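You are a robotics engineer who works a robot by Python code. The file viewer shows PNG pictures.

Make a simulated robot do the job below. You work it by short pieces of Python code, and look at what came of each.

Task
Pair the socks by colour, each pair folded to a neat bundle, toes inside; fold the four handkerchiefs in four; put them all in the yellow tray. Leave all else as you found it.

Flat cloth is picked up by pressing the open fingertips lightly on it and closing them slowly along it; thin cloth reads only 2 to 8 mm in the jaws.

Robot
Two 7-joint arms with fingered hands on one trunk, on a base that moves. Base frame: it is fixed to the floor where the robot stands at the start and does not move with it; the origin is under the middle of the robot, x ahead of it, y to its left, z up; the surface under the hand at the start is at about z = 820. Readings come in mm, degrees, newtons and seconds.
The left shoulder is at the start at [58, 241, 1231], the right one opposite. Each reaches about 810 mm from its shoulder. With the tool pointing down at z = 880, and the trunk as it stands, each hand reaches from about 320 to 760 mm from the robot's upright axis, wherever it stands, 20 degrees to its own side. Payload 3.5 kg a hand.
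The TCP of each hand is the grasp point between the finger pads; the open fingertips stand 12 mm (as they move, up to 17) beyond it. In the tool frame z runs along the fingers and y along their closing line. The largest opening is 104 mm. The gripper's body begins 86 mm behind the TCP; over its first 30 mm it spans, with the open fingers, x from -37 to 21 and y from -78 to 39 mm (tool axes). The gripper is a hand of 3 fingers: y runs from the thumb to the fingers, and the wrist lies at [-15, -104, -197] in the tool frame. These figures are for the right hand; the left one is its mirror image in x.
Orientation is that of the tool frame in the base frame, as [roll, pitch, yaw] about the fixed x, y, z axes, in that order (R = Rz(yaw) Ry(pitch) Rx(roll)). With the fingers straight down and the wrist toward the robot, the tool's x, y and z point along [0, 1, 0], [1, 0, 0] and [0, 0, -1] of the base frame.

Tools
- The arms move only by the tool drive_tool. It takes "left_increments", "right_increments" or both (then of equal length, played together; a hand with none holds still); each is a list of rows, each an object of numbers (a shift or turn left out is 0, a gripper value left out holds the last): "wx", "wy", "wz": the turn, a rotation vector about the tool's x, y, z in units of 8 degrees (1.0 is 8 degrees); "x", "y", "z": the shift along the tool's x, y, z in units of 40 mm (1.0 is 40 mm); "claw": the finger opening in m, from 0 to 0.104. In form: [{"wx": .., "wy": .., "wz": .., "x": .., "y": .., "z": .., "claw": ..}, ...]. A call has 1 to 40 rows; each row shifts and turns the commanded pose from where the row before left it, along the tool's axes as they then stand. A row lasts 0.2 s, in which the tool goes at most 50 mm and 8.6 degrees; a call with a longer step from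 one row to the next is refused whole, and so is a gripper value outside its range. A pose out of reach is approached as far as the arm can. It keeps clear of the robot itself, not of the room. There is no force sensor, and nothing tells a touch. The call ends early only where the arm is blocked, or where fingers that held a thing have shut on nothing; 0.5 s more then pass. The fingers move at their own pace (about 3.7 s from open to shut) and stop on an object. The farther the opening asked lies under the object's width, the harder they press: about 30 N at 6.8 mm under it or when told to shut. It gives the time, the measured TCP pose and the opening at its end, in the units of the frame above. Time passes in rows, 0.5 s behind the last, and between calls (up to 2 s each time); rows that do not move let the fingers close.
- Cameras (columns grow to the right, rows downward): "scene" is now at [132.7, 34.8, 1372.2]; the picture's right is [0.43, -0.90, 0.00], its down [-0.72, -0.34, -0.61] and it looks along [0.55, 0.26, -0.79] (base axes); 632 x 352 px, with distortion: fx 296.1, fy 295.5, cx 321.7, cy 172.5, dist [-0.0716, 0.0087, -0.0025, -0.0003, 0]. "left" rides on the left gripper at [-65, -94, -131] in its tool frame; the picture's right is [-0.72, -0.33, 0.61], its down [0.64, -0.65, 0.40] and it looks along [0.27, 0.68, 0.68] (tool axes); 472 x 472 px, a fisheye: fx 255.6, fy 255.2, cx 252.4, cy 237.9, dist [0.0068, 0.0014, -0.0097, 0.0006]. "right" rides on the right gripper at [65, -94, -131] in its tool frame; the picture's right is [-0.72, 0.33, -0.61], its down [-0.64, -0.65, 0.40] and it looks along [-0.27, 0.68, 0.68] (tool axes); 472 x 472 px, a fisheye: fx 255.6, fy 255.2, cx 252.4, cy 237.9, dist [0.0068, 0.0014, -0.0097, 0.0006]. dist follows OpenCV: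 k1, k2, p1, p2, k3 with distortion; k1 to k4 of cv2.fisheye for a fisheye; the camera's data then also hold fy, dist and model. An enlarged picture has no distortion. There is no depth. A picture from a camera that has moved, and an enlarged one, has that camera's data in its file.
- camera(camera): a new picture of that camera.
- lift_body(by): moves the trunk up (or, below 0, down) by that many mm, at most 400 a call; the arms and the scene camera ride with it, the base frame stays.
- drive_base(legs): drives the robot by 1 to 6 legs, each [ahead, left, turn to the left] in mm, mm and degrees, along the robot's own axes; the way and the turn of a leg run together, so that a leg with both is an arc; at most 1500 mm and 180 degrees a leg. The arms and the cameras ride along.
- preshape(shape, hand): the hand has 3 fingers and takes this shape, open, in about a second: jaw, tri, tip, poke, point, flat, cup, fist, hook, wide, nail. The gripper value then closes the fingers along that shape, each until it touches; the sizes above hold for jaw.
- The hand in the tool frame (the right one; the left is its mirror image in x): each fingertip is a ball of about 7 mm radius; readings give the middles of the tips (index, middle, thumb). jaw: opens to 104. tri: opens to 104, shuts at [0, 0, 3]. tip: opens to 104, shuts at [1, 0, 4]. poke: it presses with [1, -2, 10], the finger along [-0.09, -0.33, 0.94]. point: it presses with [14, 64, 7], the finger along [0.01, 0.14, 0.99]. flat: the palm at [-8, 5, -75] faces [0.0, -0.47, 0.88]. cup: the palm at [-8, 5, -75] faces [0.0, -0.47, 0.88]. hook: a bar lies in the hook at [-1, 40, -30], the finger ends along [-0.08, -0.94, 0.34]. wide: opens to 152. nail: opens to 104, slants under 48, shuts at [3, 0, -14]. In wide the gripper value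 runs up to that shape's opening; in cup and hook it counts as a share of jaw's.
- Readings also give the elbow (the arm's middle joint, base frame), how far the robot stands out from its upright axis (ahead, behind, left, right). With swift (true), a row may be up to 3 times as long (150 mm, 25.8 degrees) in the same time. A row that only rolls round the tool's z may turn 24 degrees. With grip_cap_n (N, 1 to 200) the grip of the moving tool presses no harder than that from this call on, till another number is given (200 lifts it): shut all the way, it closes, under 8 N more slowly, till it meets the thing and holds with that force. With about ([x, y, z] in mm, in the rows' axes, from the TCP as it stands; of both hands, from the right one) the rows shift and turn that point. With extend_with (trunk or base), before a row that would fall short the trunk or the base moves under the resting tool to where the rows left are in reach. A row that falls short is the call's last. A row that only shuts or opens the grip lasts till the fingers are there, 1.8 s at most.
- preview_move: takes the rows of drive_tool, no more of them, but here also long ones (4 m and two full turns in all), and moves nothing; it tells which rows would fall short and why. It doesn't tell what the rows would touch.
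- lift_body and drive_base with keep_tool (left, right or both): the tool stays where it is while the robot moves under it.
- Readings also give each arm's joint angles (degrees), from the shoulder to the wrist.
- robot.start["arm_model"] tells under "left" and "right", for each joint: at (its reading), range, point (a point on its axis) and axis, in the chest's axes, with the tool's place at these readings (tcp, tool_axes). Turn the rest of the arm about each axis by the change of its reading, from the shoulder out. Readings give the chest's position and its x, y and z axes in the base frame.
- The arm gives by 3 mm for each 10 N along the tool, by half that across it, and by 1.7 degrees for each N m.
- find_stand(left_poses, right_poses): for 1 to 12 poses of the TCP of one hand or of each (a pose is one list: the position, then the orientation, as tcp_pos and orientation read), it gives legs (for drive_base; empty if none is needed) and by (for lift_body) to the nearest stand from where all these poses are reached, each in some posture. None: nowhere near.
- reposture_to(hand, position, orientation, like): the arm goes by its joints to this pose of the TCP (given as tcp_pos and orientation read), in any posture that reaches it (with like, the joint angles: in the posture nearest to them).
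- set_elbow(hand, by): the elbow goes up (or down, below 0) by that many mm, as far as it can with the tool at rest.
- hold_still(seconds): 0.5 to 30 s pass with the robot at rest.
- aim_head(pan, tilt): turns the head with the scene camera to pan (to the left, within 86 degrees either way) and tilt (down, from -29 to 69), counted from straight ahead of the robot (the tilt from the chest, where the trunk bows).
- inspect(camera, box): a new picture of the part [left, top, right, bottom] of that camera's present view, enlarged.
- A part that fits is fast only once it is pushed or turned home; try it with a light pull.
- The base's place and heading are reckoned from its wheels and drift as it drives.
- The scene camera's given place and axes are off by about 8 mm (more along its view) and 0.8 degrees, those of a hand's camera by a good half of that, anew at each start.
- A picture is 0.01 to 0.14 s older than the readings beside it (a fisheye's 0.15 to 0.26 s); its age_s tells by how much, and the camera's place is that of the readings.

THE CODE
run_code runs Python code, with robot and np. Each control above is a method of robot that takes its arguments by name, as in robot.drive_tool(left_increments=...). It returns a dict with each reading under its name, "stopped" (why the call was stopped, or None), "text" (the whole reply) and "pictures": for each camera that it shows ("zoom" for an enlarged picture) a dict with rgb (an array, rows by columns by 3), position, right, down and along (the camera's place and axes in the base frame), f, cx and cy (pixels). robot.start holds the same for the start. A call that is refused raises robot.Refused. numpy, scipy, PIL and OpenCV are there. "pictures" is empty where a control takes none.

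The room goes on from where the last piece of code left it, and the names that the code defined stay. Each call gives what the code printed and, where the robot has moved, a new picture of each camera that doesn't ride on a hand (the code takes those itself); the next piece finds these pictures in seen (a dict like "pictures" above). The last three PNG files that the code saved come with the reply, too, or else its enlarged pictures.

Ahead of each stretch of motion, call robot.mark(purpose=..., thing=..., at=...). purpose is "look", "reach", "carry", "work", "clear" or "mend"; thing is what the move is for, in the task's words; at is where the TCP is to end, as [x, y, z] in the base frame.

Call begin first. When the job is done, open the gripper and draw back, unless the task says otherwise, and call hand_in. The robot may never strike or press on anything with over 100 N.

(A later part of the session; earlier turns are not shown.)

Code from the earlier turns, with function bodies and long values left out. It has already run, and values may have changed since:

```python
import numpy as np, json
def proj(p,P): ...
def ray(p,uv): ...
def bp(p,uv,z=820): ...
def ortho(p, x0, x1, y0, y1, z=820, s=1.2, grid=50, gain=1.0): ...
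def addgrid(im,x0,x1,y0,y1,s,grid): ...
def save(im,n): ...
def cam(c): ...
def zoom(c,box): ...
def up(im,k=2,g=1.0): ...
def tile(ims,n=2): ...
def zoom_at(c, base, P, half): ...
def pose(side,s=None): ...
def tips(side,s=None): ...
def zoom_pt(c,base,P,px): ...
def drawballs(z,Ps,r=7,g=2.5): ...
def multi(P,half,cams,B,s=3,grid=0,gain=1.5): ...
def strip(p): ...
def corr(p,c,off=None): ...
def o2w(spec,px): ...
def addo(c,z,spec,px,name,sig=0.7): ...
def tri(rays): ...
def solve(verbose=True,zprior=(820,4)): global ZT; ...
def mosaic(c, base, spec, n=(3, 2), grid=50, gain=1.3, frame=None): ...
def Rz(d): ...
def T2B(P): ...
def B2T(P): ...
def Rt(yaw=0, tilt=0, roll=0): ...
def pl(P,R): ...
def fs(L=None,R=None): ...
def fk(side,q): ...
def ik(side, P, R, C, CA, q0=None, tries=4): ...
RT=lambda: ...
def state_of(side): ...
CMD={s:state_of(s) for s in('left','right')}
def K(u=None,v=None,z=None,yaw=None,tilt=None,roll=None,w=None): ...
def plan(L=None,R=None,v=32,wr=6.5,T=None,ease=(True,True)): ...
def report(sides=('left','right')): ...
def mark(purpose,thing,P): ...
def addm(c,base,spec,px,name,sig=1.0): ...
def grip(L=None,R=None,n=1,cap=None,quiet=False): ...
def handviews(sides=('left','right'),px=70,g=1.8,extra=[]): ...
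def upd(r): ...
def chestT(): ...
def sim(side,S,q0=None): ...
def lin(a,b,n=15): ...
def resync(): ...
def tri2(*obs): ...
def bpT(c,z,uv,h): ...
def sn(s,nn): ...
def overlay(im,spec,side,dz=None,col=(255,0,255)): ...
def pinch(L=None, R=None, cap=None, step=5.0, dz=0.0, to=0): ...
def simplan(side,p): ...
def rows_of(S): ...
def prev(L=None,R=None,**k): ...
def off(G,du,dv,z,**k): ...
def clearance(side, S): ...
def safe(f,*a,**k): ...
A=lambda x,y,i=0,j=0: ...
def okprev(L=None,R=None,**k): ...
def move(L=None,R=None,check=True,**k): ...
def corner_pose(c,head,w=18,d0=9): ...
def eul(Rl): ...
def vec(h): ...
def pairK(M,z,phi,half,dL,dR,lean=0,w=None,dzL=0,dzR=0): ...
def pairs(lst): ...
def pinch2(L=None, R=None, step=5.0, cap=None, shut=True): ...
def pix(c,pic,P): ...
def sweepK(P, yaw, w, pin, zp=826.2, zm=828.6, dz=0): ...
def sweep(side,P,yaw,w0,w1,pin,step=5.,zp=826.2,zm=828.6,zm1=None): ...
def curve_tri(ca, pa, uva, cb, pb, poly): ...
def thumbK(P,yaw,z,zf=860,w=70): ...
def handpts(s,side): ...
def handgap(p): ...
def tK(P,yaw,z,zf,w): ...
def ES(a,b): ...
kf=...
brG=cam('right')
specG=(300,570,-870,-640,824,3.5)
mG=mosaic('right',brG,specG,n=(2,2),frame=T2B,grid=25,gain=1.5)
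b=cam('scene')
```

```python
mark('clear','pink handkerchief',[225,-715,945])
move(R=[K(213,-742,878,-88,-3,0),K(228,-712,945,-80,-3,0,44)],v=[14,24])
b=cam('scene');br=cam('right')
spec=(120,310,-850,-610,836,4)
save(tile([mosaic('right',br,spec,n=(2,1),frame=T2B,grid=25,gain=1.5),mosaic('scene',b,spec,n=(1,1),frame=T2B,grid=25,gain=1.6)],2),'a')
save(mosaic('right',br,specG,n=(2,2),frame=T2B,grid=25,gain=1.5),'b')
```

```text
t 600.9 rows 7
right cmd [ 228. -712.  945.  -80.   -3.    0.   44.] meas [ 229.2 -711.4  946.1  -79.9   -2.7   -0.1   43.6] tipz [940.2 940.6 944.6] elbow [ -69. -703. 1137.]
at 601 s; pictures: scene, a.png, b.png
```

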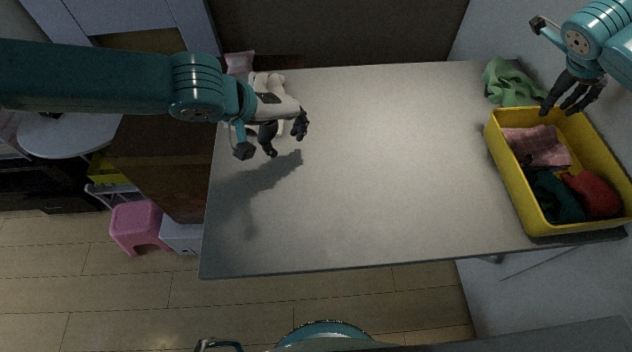

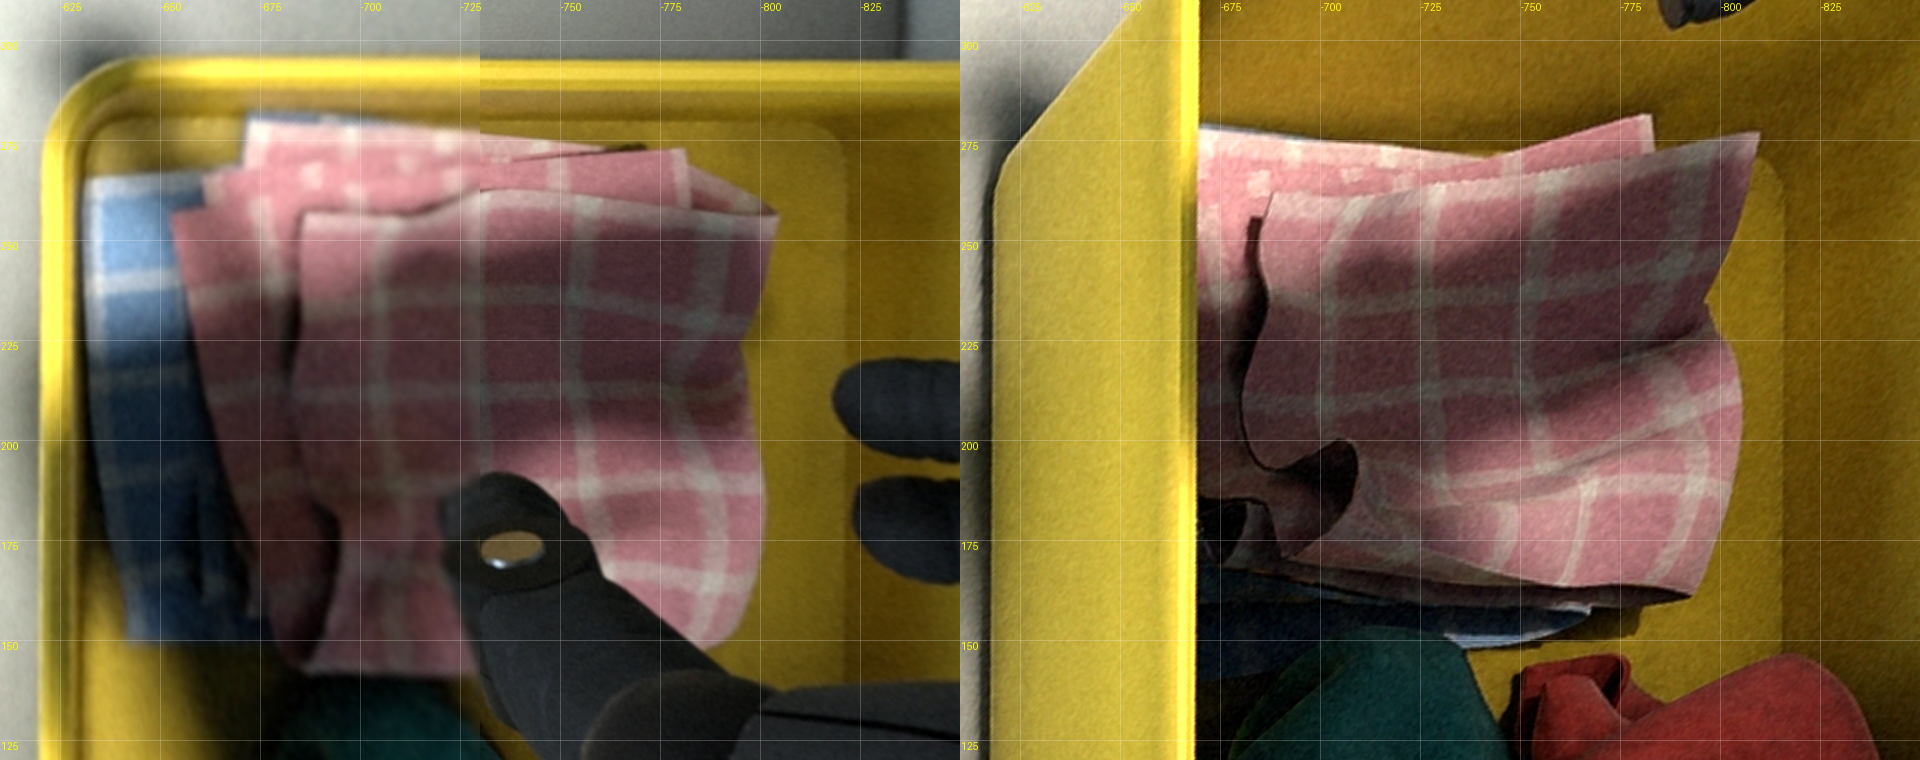

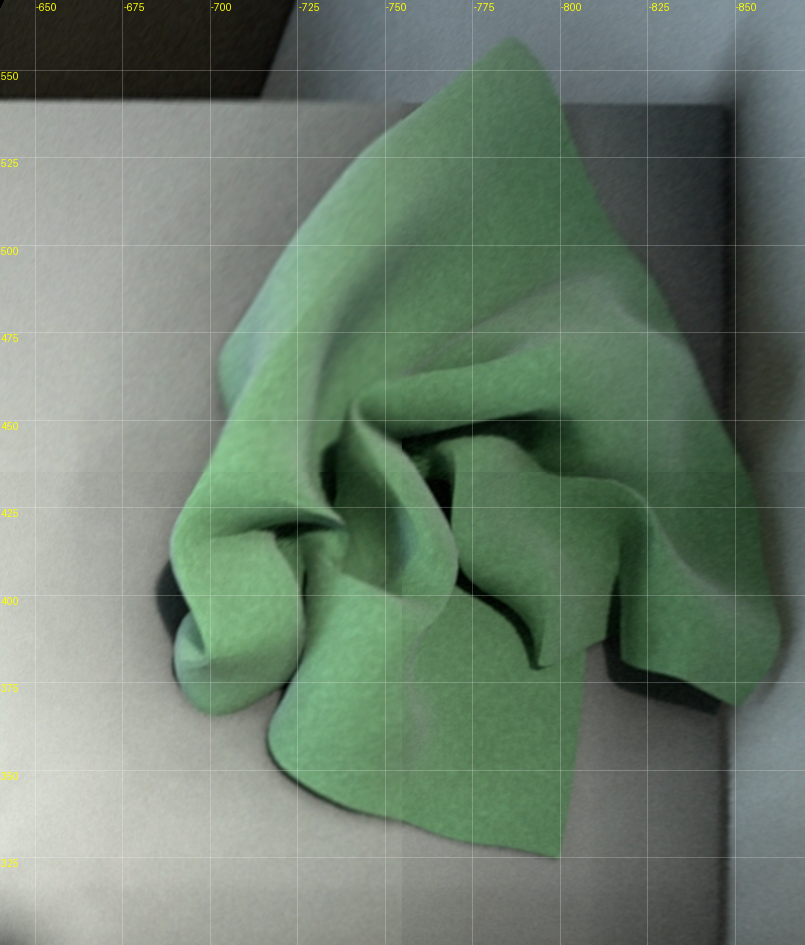

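```python
zg=zoom_at('right',br,T2B([390,-725,835]),60);zs=zoom_at('scene',b,T2B([400,-745,835]),75);bl=cam('left');zl=zoom_at('left',bl,T2B([430,-740,835]),120)
save(tile([up(zg['rgb'],2,1.7),up(zl['rgb'],2,1.7)],2),'a');save(up(zs['rgb'],2,1.8),'b')
```

```text
at 601 s; pictures: a.png, b.png
```

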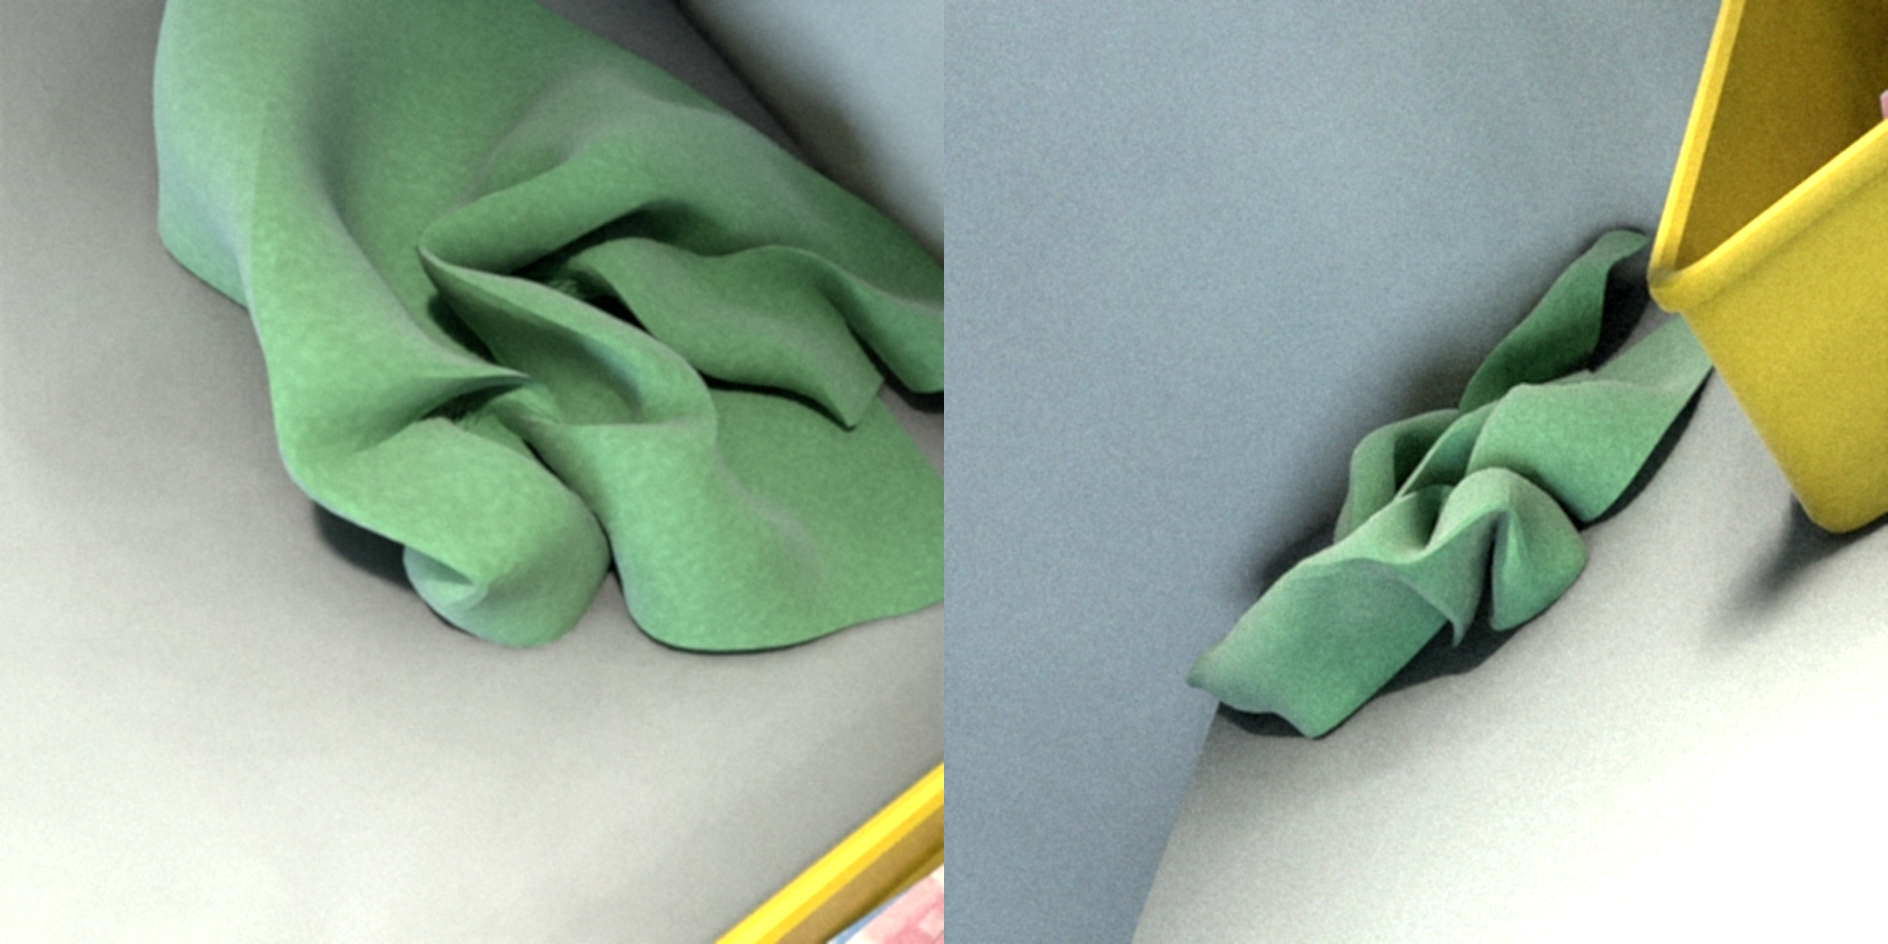

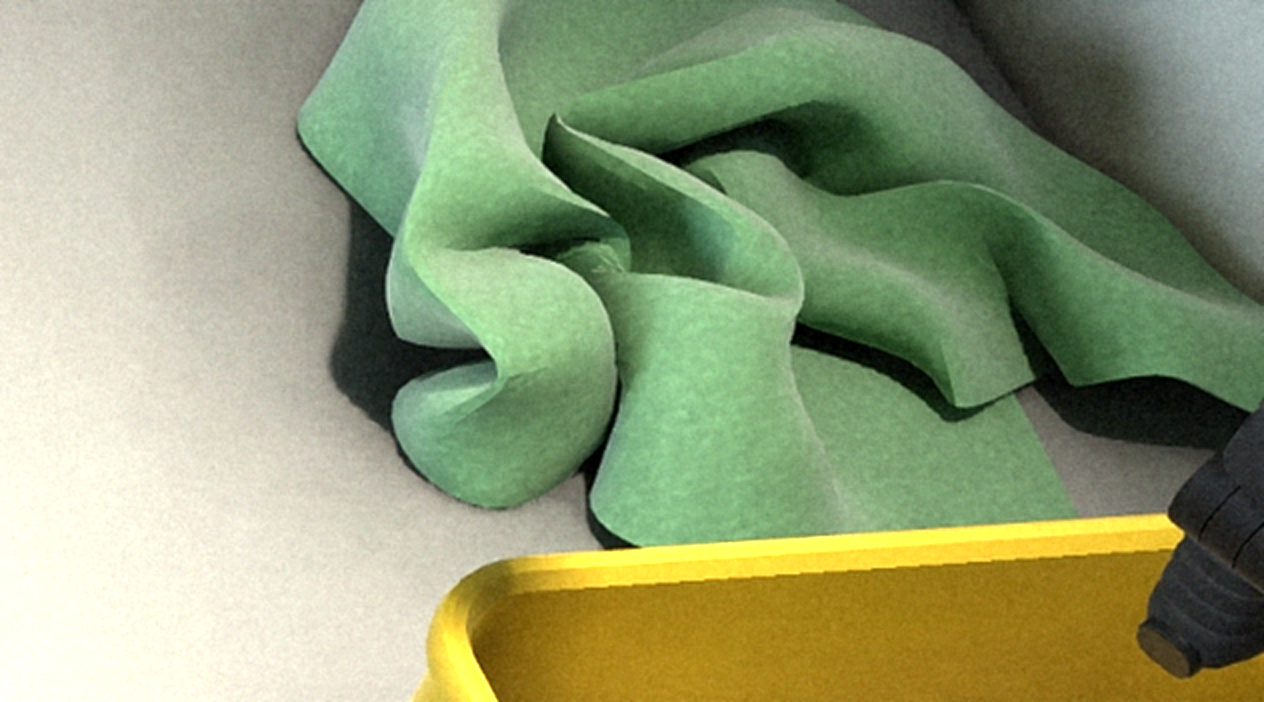

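```python
print('peak',tri2(('right',zg,(210,125)),('scene',zs,(278.5,59))))
poly=np.array([(557,118),(620,148),(700,185),(760,222),(790,255),(802,290),(795,305)])/2
for p in [(490,275),(560,292),(630,325),(690,368),(715,420)]:
    print(p,curve_tri('right',zg,np.array(p)/2,'scene',zs,poly))
print('tip2',tri2(('right',zg,(264,188)),('scene',zs,(310,110))))
print('blob',tri2(('right',zg,(243,292)),('scene',zs,(250,189))))
print('zflap',tri2(('right',zg,(425,214)),('scene',zs,(478,203))))
```

```text
peak (array([ 438.6, -729.1,  846.8]), np.float64(0.0))
(490, 275) (array([ 429.4, -736.3,  847.4]), np.float64(0.1))
(560, 292) (array([ 423.6, -746.5,  845. ]), np.float64(0.1))
(630, 325) (array([ 411. , -752.6,  846.7]), np.float64(0.1))
(690, 368) (array([ 398.2, -757.2,  845.2]), np.float64(0.0))
(715, 420) (array([ 381.2, -746.3,  855. ]), np.float64(0.8))
tip2 (array([ 404.7, -724.2,  852.3]), np.float64(0.5))
blob (array([ 373.3, -692.2,  846.4]), np.float64(0.7))
zflap (array([ 378.9, -791.4,  825.8]), np.float64(0.8))
at 601 s; pictures: none, as the robot has not moved
```

```python
kf=[K(340,-735,935,-80,-2,0,28),K(412,-750,888,-80,0,0,28),K(417,-751,836,-80,0,0,28)]
prev(R=kf,v=[30,25,14]);print(clearance('right',plan(R=kf)['right'][1]))
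mark('reach','green handkerchief',[417,-751,836])
move(R=kf,v=[30,25,14])
pinch(R=0,cap=14,step=5)
print(B2T(tips('right')).round(1))
save(tile([up(zoom('right',[150,200,350,400])['rgb'],2,1.6),up(zoom_at('left',cam('left'),T2B([420,-745,840]),90)['rgb'],2,1.6)],2),'b')
```

```text
13 rows ['right hand would fall short: row 6, 7, 8, 9, 10, 11, 12 (row 6: the arm is stretched; short by 12.0 mm and 0.0 degrees; the last pose is in reach with the trunk moved by -150.0 mm; with extend_with the robot looks for a place from which the rows are in reach)']
  at right [ 371. -741.  923.  -80.   -1.    0.]
right max err 65.3 elbow v min -704.0 end [  47. -570. 1127.] q [ 75.  21. -69.   8.  32. -56.  83.]
-807
['right hand would fall short: row 6, 7, 8, 9, 10, 11, 12 (row 6: the arm is stretched; short by 12.0 mm and 0.0 degrees; the last pose is in reach with the trunk moved by -150.0 mm; with extend_with the robot looks for a place from which the rows are in reach)']
Traceback (most recent call last):
  File "code231", line 4, in <module>
    move(R=kf,v=[30,25,14])
    ~~~~^^^^^^^^^^^^^^^^^^^
  File "code102", line 12, in move
    if check and not okprev(L,R,**{a:b for a,b in k.items() if a in('v','wr','T','ease')}): raise RuntimeError('preview failed, nothing moved')
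                                                                                            ^^^^^^^^^^^^^^^^^^^^^^^^^^^^^^^^^^^^^^^^^^^^^^^^^^^
RuntimeError: preview failed, nothing moved
at 601 s; pictures: scene
```

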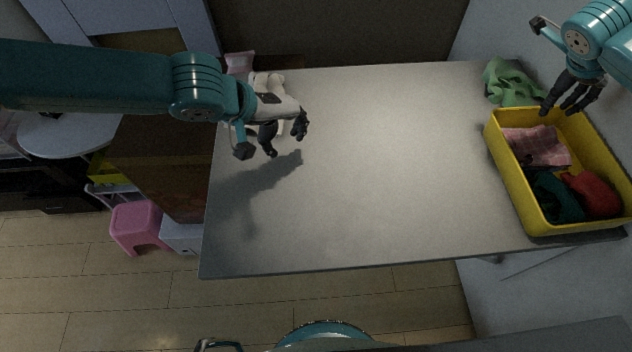

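```python
for yaw,tilt,roll in [(-60,10,0),(-60,10,15),(-60,10,-15),(-65,5,-25),(-65,5,25),(-55,15,0),(-50,12,10)]:
    kf=[K(330,-725,935,yaw,tilt,roll,28),K(405,-745,885,yaw,tilt,roll,28),K(417,-751,838,yaw,tilt,roll,28)]
    print((yaw,tilt,roll),Rt(yaw,tilt,roll)[:,2].round(2),clearance('right',plan(R=kf)['right'][1]))
    prev(R=kf,v=[30,25,14])
```

```text
(-60, 10, 0) [ 0.09 -0.15 -0.98] -793
13 rows ['right hand would fall short: row 9, 10, 11, 12, 13 (row 9: the arm is stretched; short by 15.0 mm and 0.0 degrees; the last pose is in reach with the trunk moved by -150.0 mm; with extend_with the robot looks for a place from which the rows are in reach)']
  at right [ 407. -746.  880.  -60.   10.    0.]
right max err 44.3 elbow v min -703.0 end [  49. -567. 1128.] q [  73.   21. -126.    4.   83.  -38.   76.]
(-60, 10, 15) [ 0.31 -0.02 -0.95] -802
14 rows ['right hand would fall short: row 13, 14 (row 13: the arm is stretched; short by 11.0 mm and 0.0 degrees; the last pose is in reach with the trunk moved by -100.0 mm; with extend_with the robot looks for a place from which the rows are in reach)']
  at right [ 416. -750.  844.  -60.   10.   15.]
right max err 15.1 elbow v min -707.0 end [  42. -551. 1100.] q [  77.   28. -134.   17.   82.  -24.   93.]
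(-60, 10, -15) [-0.14 -0.27 -0.95] -786
13 rows ['right hand would fall short: row 7, 8, 9, 10, 11, 12, 13 (row 7: the arm is stretched; short by 8.0 mm and 0.0 degrees; the last pose is in reach with the trunk moved by -250.0 mm; with extend_with the robot looks for a place from which the rows are in reach)']
  at right [ 378. -737.  912.  -60.   10.  -15.]
right max err 61.2 elbow v min -703.0 end [  64. -512. 1121.] q [ 73.  24. -86.  19.  31. -58.  77.]
(-65, 5, -25) [-0.35 -0.25 -0.9 ] -790
14 rows ['right hand would fall short: row 6, 7, 8, 9, 10, 11, 12, 13, 14 (row 6: the arm is stretched; short by 8.0 mm and 0.0 degrees; the last pose is in reach with the trunk moved by -250.0 mm; with extend_with the robot looks for a place from which the rows are in reach)']
  at right [ 337. -726.  933.  -65.    5.  -25.]
right max err 93.6 elbow v min -703.0 end [  58. -542. 1127.] q [ 76.  15. -69.   4.  18. -63.  64.]
(-65, 5, 25) [ 0.42  0.11 -0.9 ] -811
14 rows ['right hand would fall short: row 13, 14 (row 13: the arm is stretched; short by 4.0 mm and 0.0 degrees; the last pose is in reach with the trunk moved by -100.0 mm; with extend_with the robot looks for a place from which the rows are in reach)']
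  at right [ 416. -750.  844.  -65.    5.   25.]
right max err 8.4 elbow v min -714.0 end [  35. -583. 1114.] q [ 71.  26. -96.   7.  69. -22.  79.]
(-55, 15, 0) [ 0.15 -0.21 -0.97] -787
14 rows ['right hand would fall short: row 11, 12, 13, 14 (row 11: the arm is stretched; short by 8.0 mm and 0.0 degrees; the last pose is in reach with the trunk moved by -150.0 mm; with extend_with the robot looks for a place from which the rows are in reach)']
  at right [ 411. -748.  867.  -55.   15.    0.]
right max err 29.8 elbow v min -703.0 end [  46. -537. 1097.] q [  78.   25. -138.   19.   72.  -34.   93.]
(-50, 12, 10) [ 0.26 -0.05 -0.96] -801
15 rows ['right hand would fall short: row 14, 15 (row 14: the arm is stretched; short by 9.0 mm and 0.0 degrees; the last pose is in reach with the trunk moved by -100.0 mm; with extend_with the robot looks for a place from which the rows are in reach)']
  at right [ 416. -750.  844.  -50.   12.   10.]
right max err 12.5 elbow v min -710.0 end [  41. -558. 1103.] q [  77.   28. -137.   17.   86.  -20.   81.]
at 601 s; pictures: scene
```

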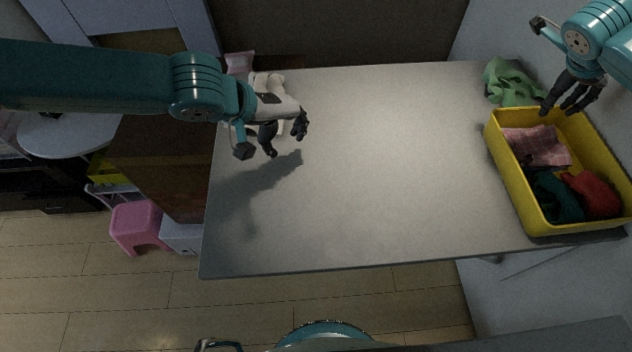

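```python
o=(-62,11,27)
kf=[K(315,-728,932,-68,6,18,28),K(388,-750,884,*o,28),K(411,-752,839,*o,28)]
prev(R=kf,v=[30,25,14]);print(clearance('right',plan(R=kf)['right'][1]))
mark('reach','green handkerchief',[411,-752,839])
move(R=kf,v=[30,25,14])
pinch(R=0,cap=14,step=5)
print(B2T(tips('right')).round(1))
save(tile([up(zoom('right',[150,200,350,400])['rgb'],2,1.6),up(zoom_at('left',cam('left'),T2B([420,-745,840]),90)['rgb'],2,1.6)],2),'b')
```

```text
13 rows ['every row is in reach']
right max err 0.4 elbow v min -704.0 end [  10. -603. 1090.] q [ 60.  34. -53.  27.  16. -26.  92.]
-810
t 604.2 rows 13
right cmd [ 411. -752.  839.  -62.   11.   27.   28.] meas [ 410.5 -751.6  838.7  -61.8   11.    26.8   27.6] tipz [842.1 833.9 831.8] elbow [   9. -603. 1090.]
t 606.5
right cmd [ 411. -752.  839.  -62.   11.   27.    0.] meas [ 410.7 -751.4  838.1  -61.8   11.1   26.8    7.6] tipz [839.9 833.5 836.9] elbow [   9. -602. 1090.]
[[ 420.7 -756.7  839.9]
 [ 406.6 -763.9  833.5]
 [ 409.5 -747.3  836.9]]
at 607 s; pictures: scene, b.png
```

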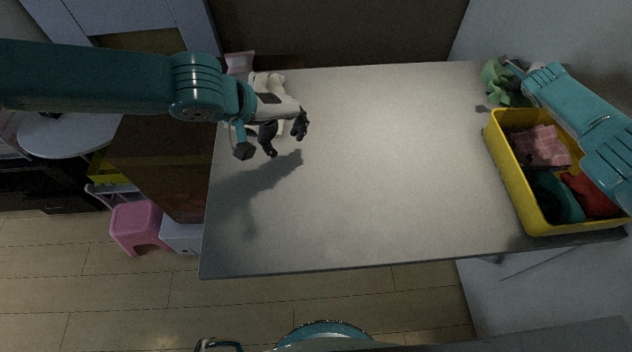

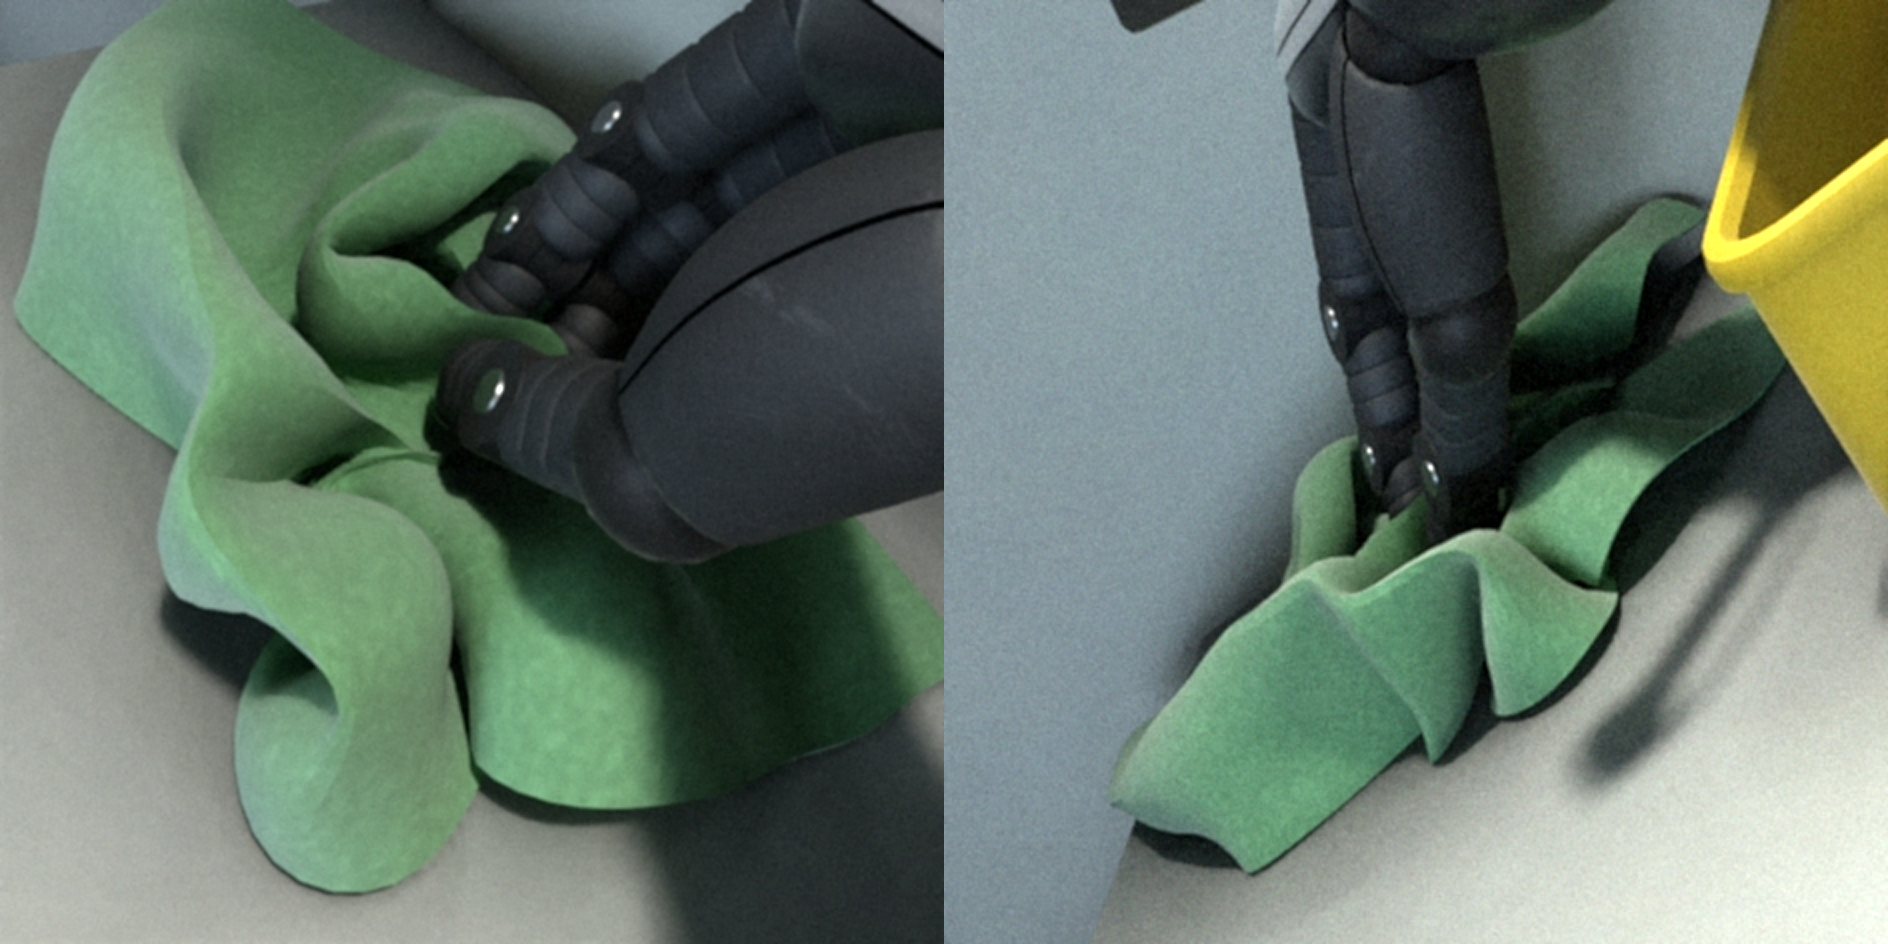

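```python
kf=[K(405,-742,885,-60,10,24),K(375,-670,985,-50,5,15),K(310,-530,1020,-30,-3,5),K(240,-410,1022,-15,-8,0)]
mark('carry','green handkerchief',[240,-410,1022])
move(R=kf,v=[14,26,32,30])
b=cam('scene');bl=cam('left')
zl=zoom_at('left',bl,T2B([240,-410,920]),140);zs=zoom_at('scene',b,T2B([240,-410,925]),140)
save(tile([up(cam('right')['rgb'],2,1.3),up(zl['rgb'],2,1.3)],2),'b')
save(up(zs['rgb'],2,1.5),'a')
```

```text
t 610.9 rows 20
right cmd [ 240. -410. 1022.  -15.   -8.    0.    0.] meas [ 239.5 -408.7 1021.4  -14.9   -8.2   -0.1    7.8] tipz [1016.9 1019.  1021.1] elbow [  20. -630. 1151.]
at 613 s; pictures: scene, b.png, a.png
```

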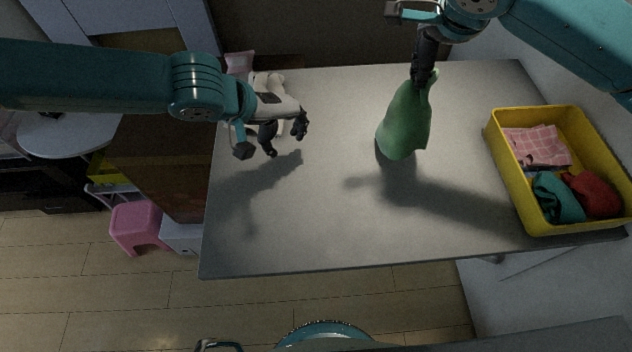

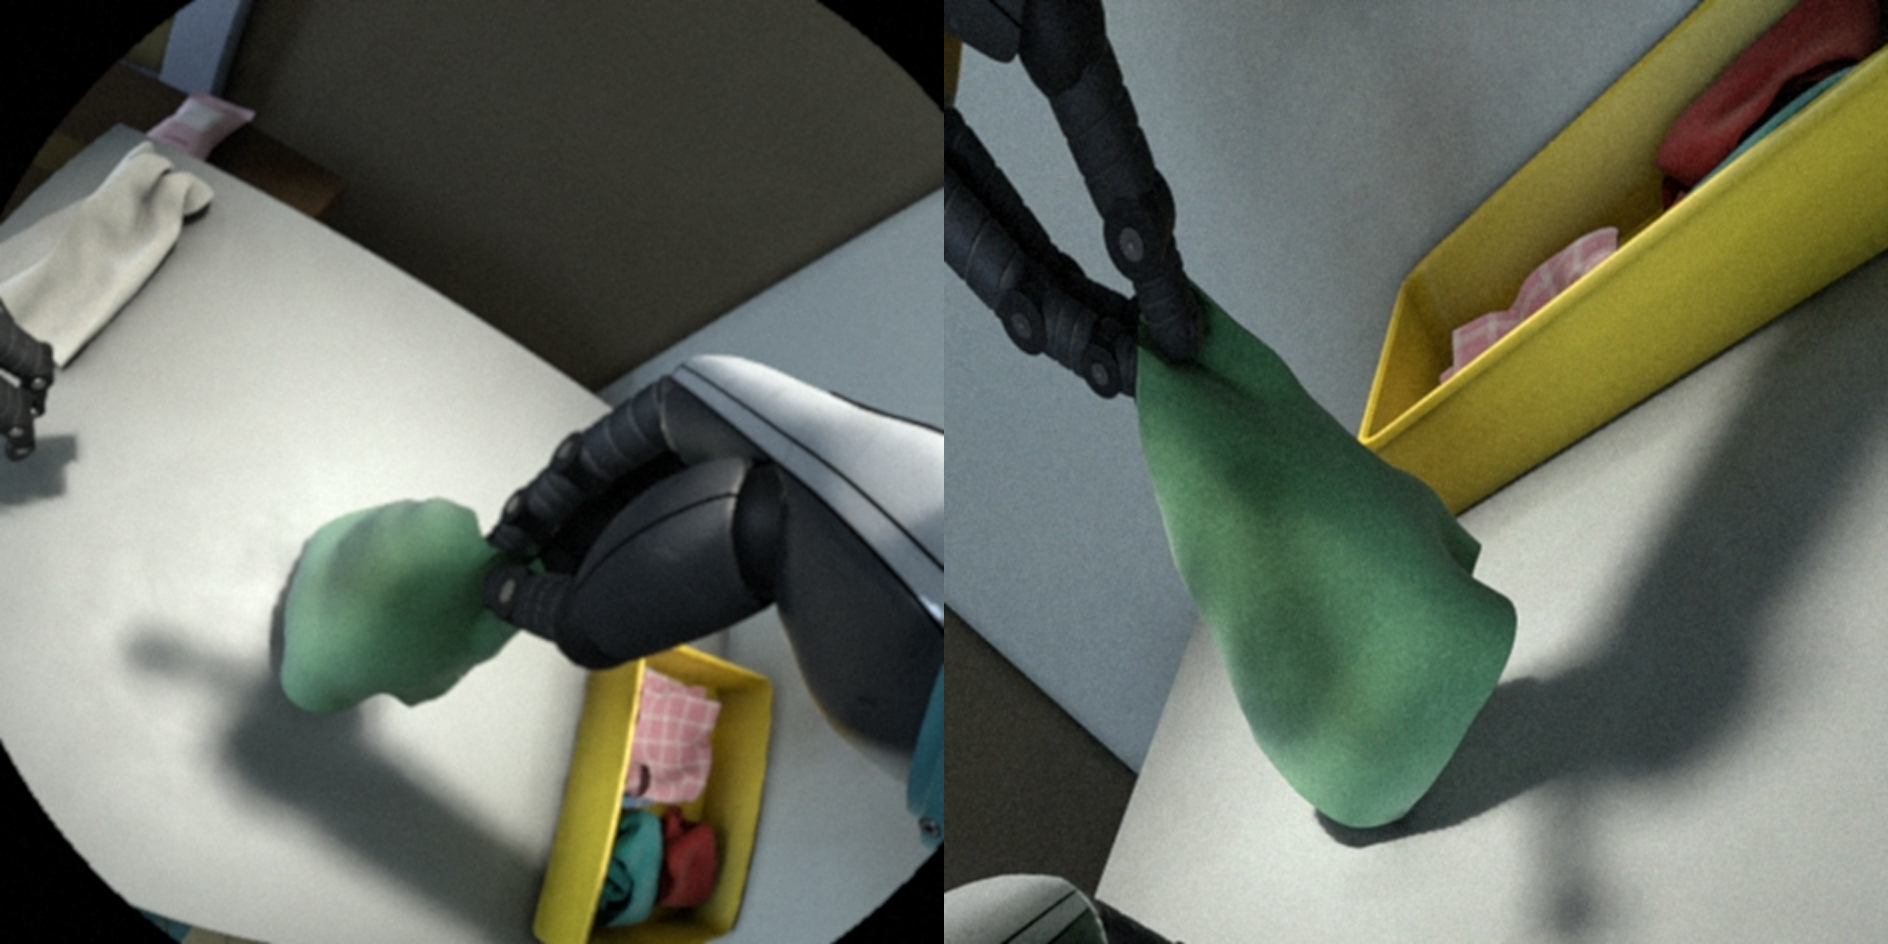

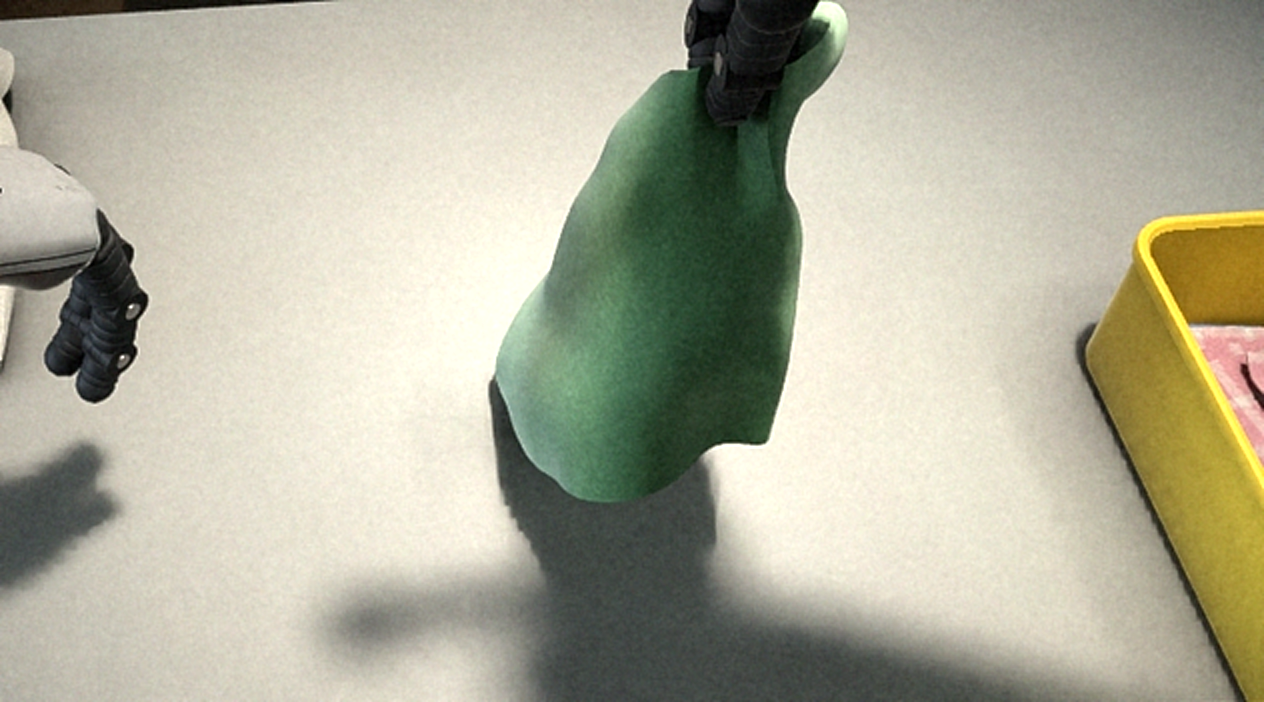

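```python
print('C',tri2(('left',zl,((1480-944)/2,545/2)),('scene',zs,(768/2,442/2))))
z1=zoom_at('left',bl,T2B([215,-420,870]),75);z2=zoom_at('scene',b,T2B([215,-420,875]),75);z3=zoom('right',[120,230,290,400])
save(tile([up(z1['rgb'],2,1.5),up(z3['rgb'],2,1.5)],2),'b');save(up(z2['rgb'],2,1.8),'a')
```

```text
C (array([ 196.8, -447.8,  889. ]), np.float64(0.4))
at 614 s; pictures: b.png, a.png
```

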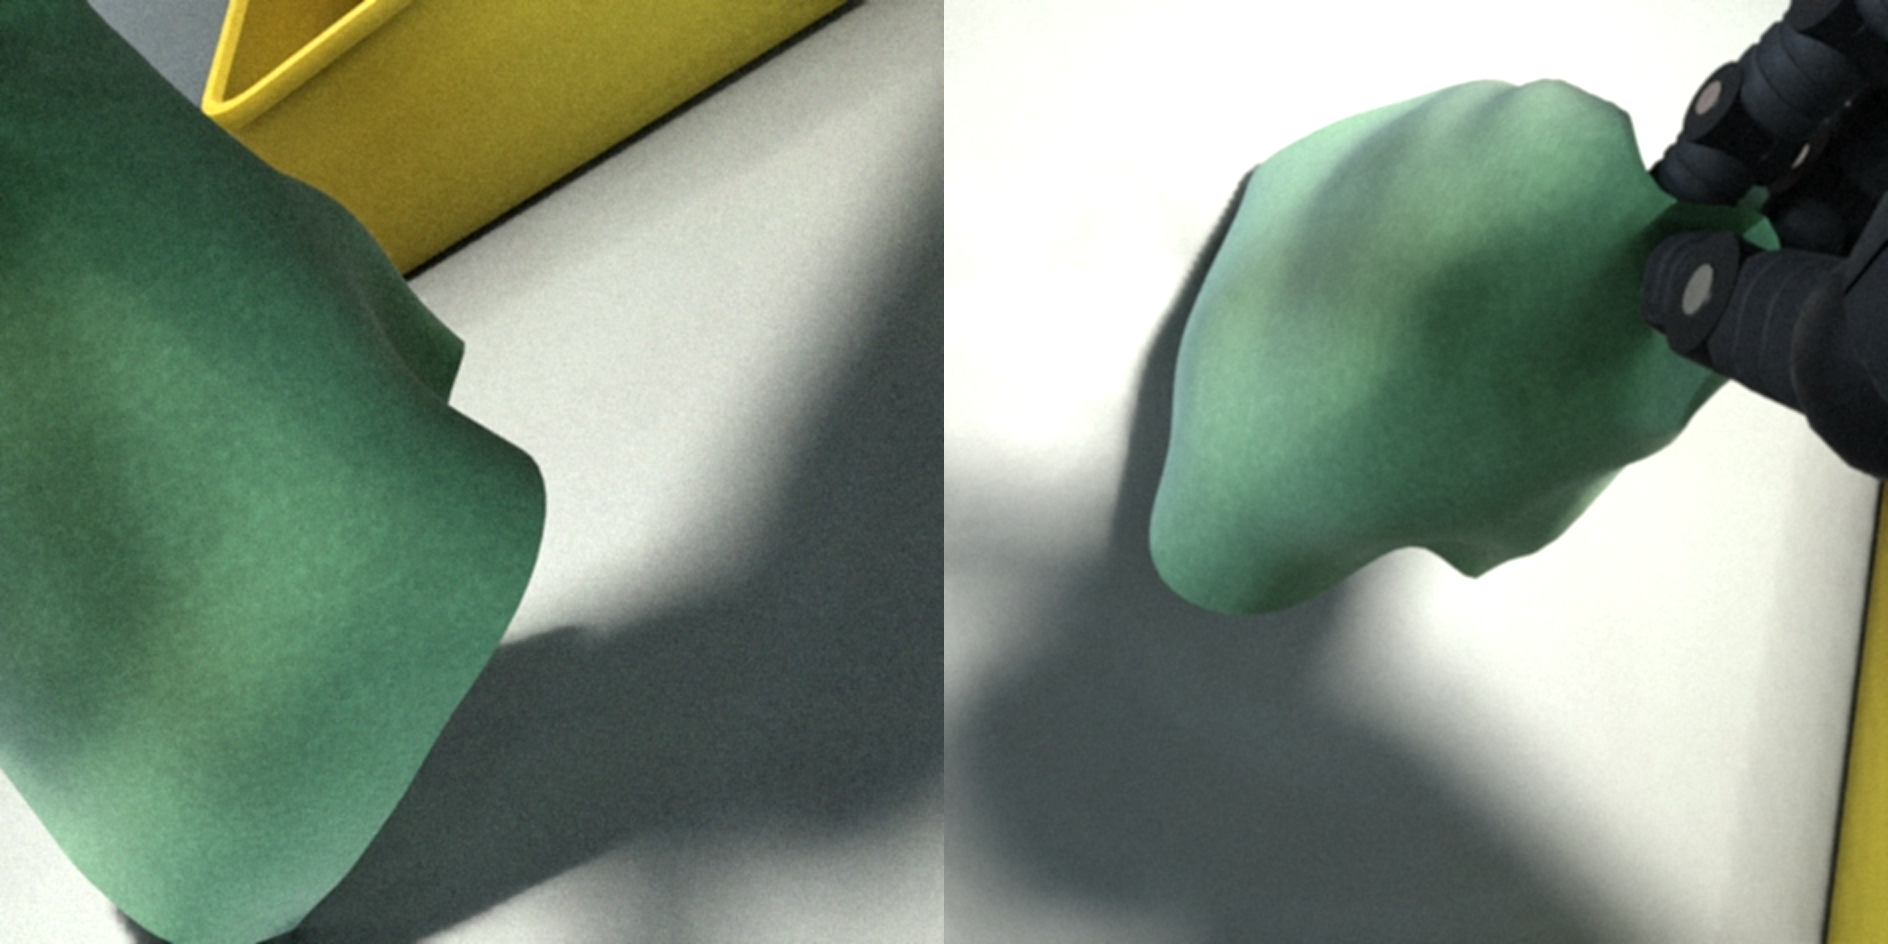

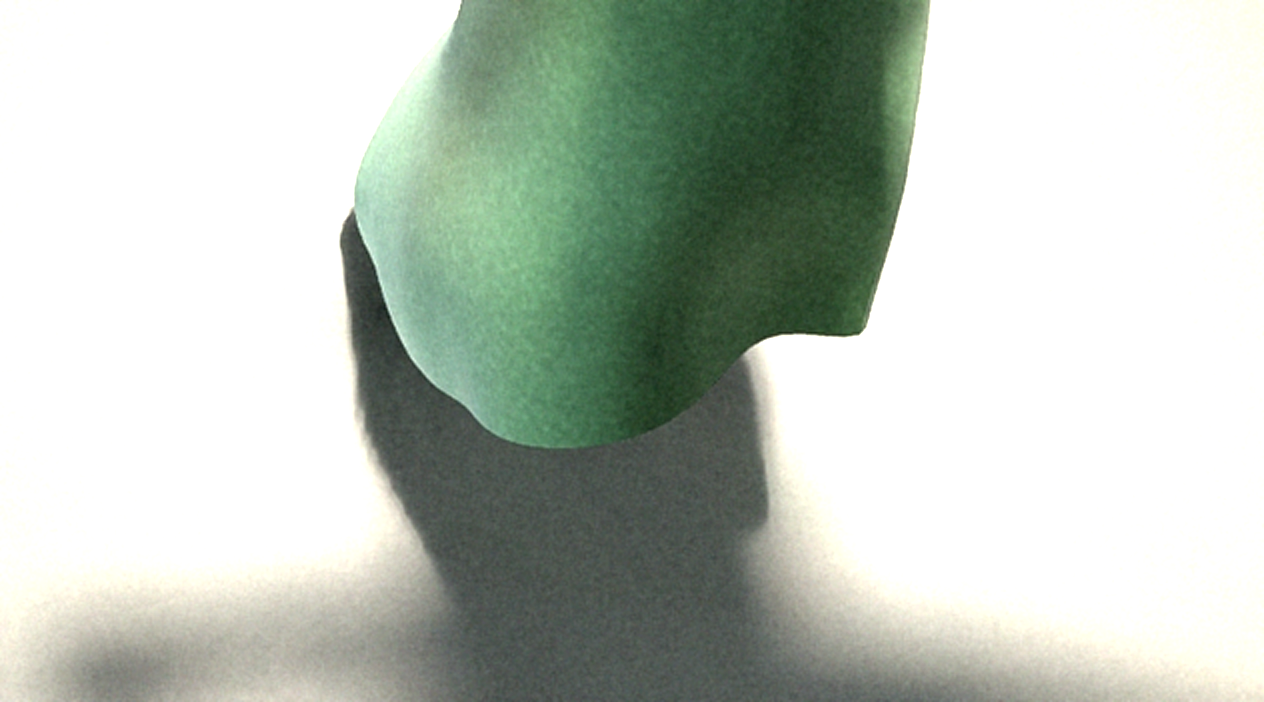

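```python
mark('carry','green handkerchief',[235,-412,1078])
move(R=[K(235,-412,1078,-15,-10,0)],v=20)
b=cam('scene');bl=cam('left')
zl=zoom_at('left',bl,T2B([235,-400,910]),110);zs=zoom_at('scene',b,T2B([235,-400,915]),110)
save(tile([up(zoom('right',[110,210,310,410])['rgb'],2,1.3),up(zl['rgb'],2,1.3)],2),'b')
save(up(zs['rgb'],2,1.5),'a')
```

```text
t 615.1 rows 5
right cmd [ 235. -412. 1078.  -15.  -10.    0.    0.] meas [ 234.6 -411.5 1077.2  -15.1  -10.2   -0.3    7.8] tipz [1072.3 1075.  1077. ] elbow [  30. -633. 1195.]
at 616 s; pictures: scene, b.png, a.png
```

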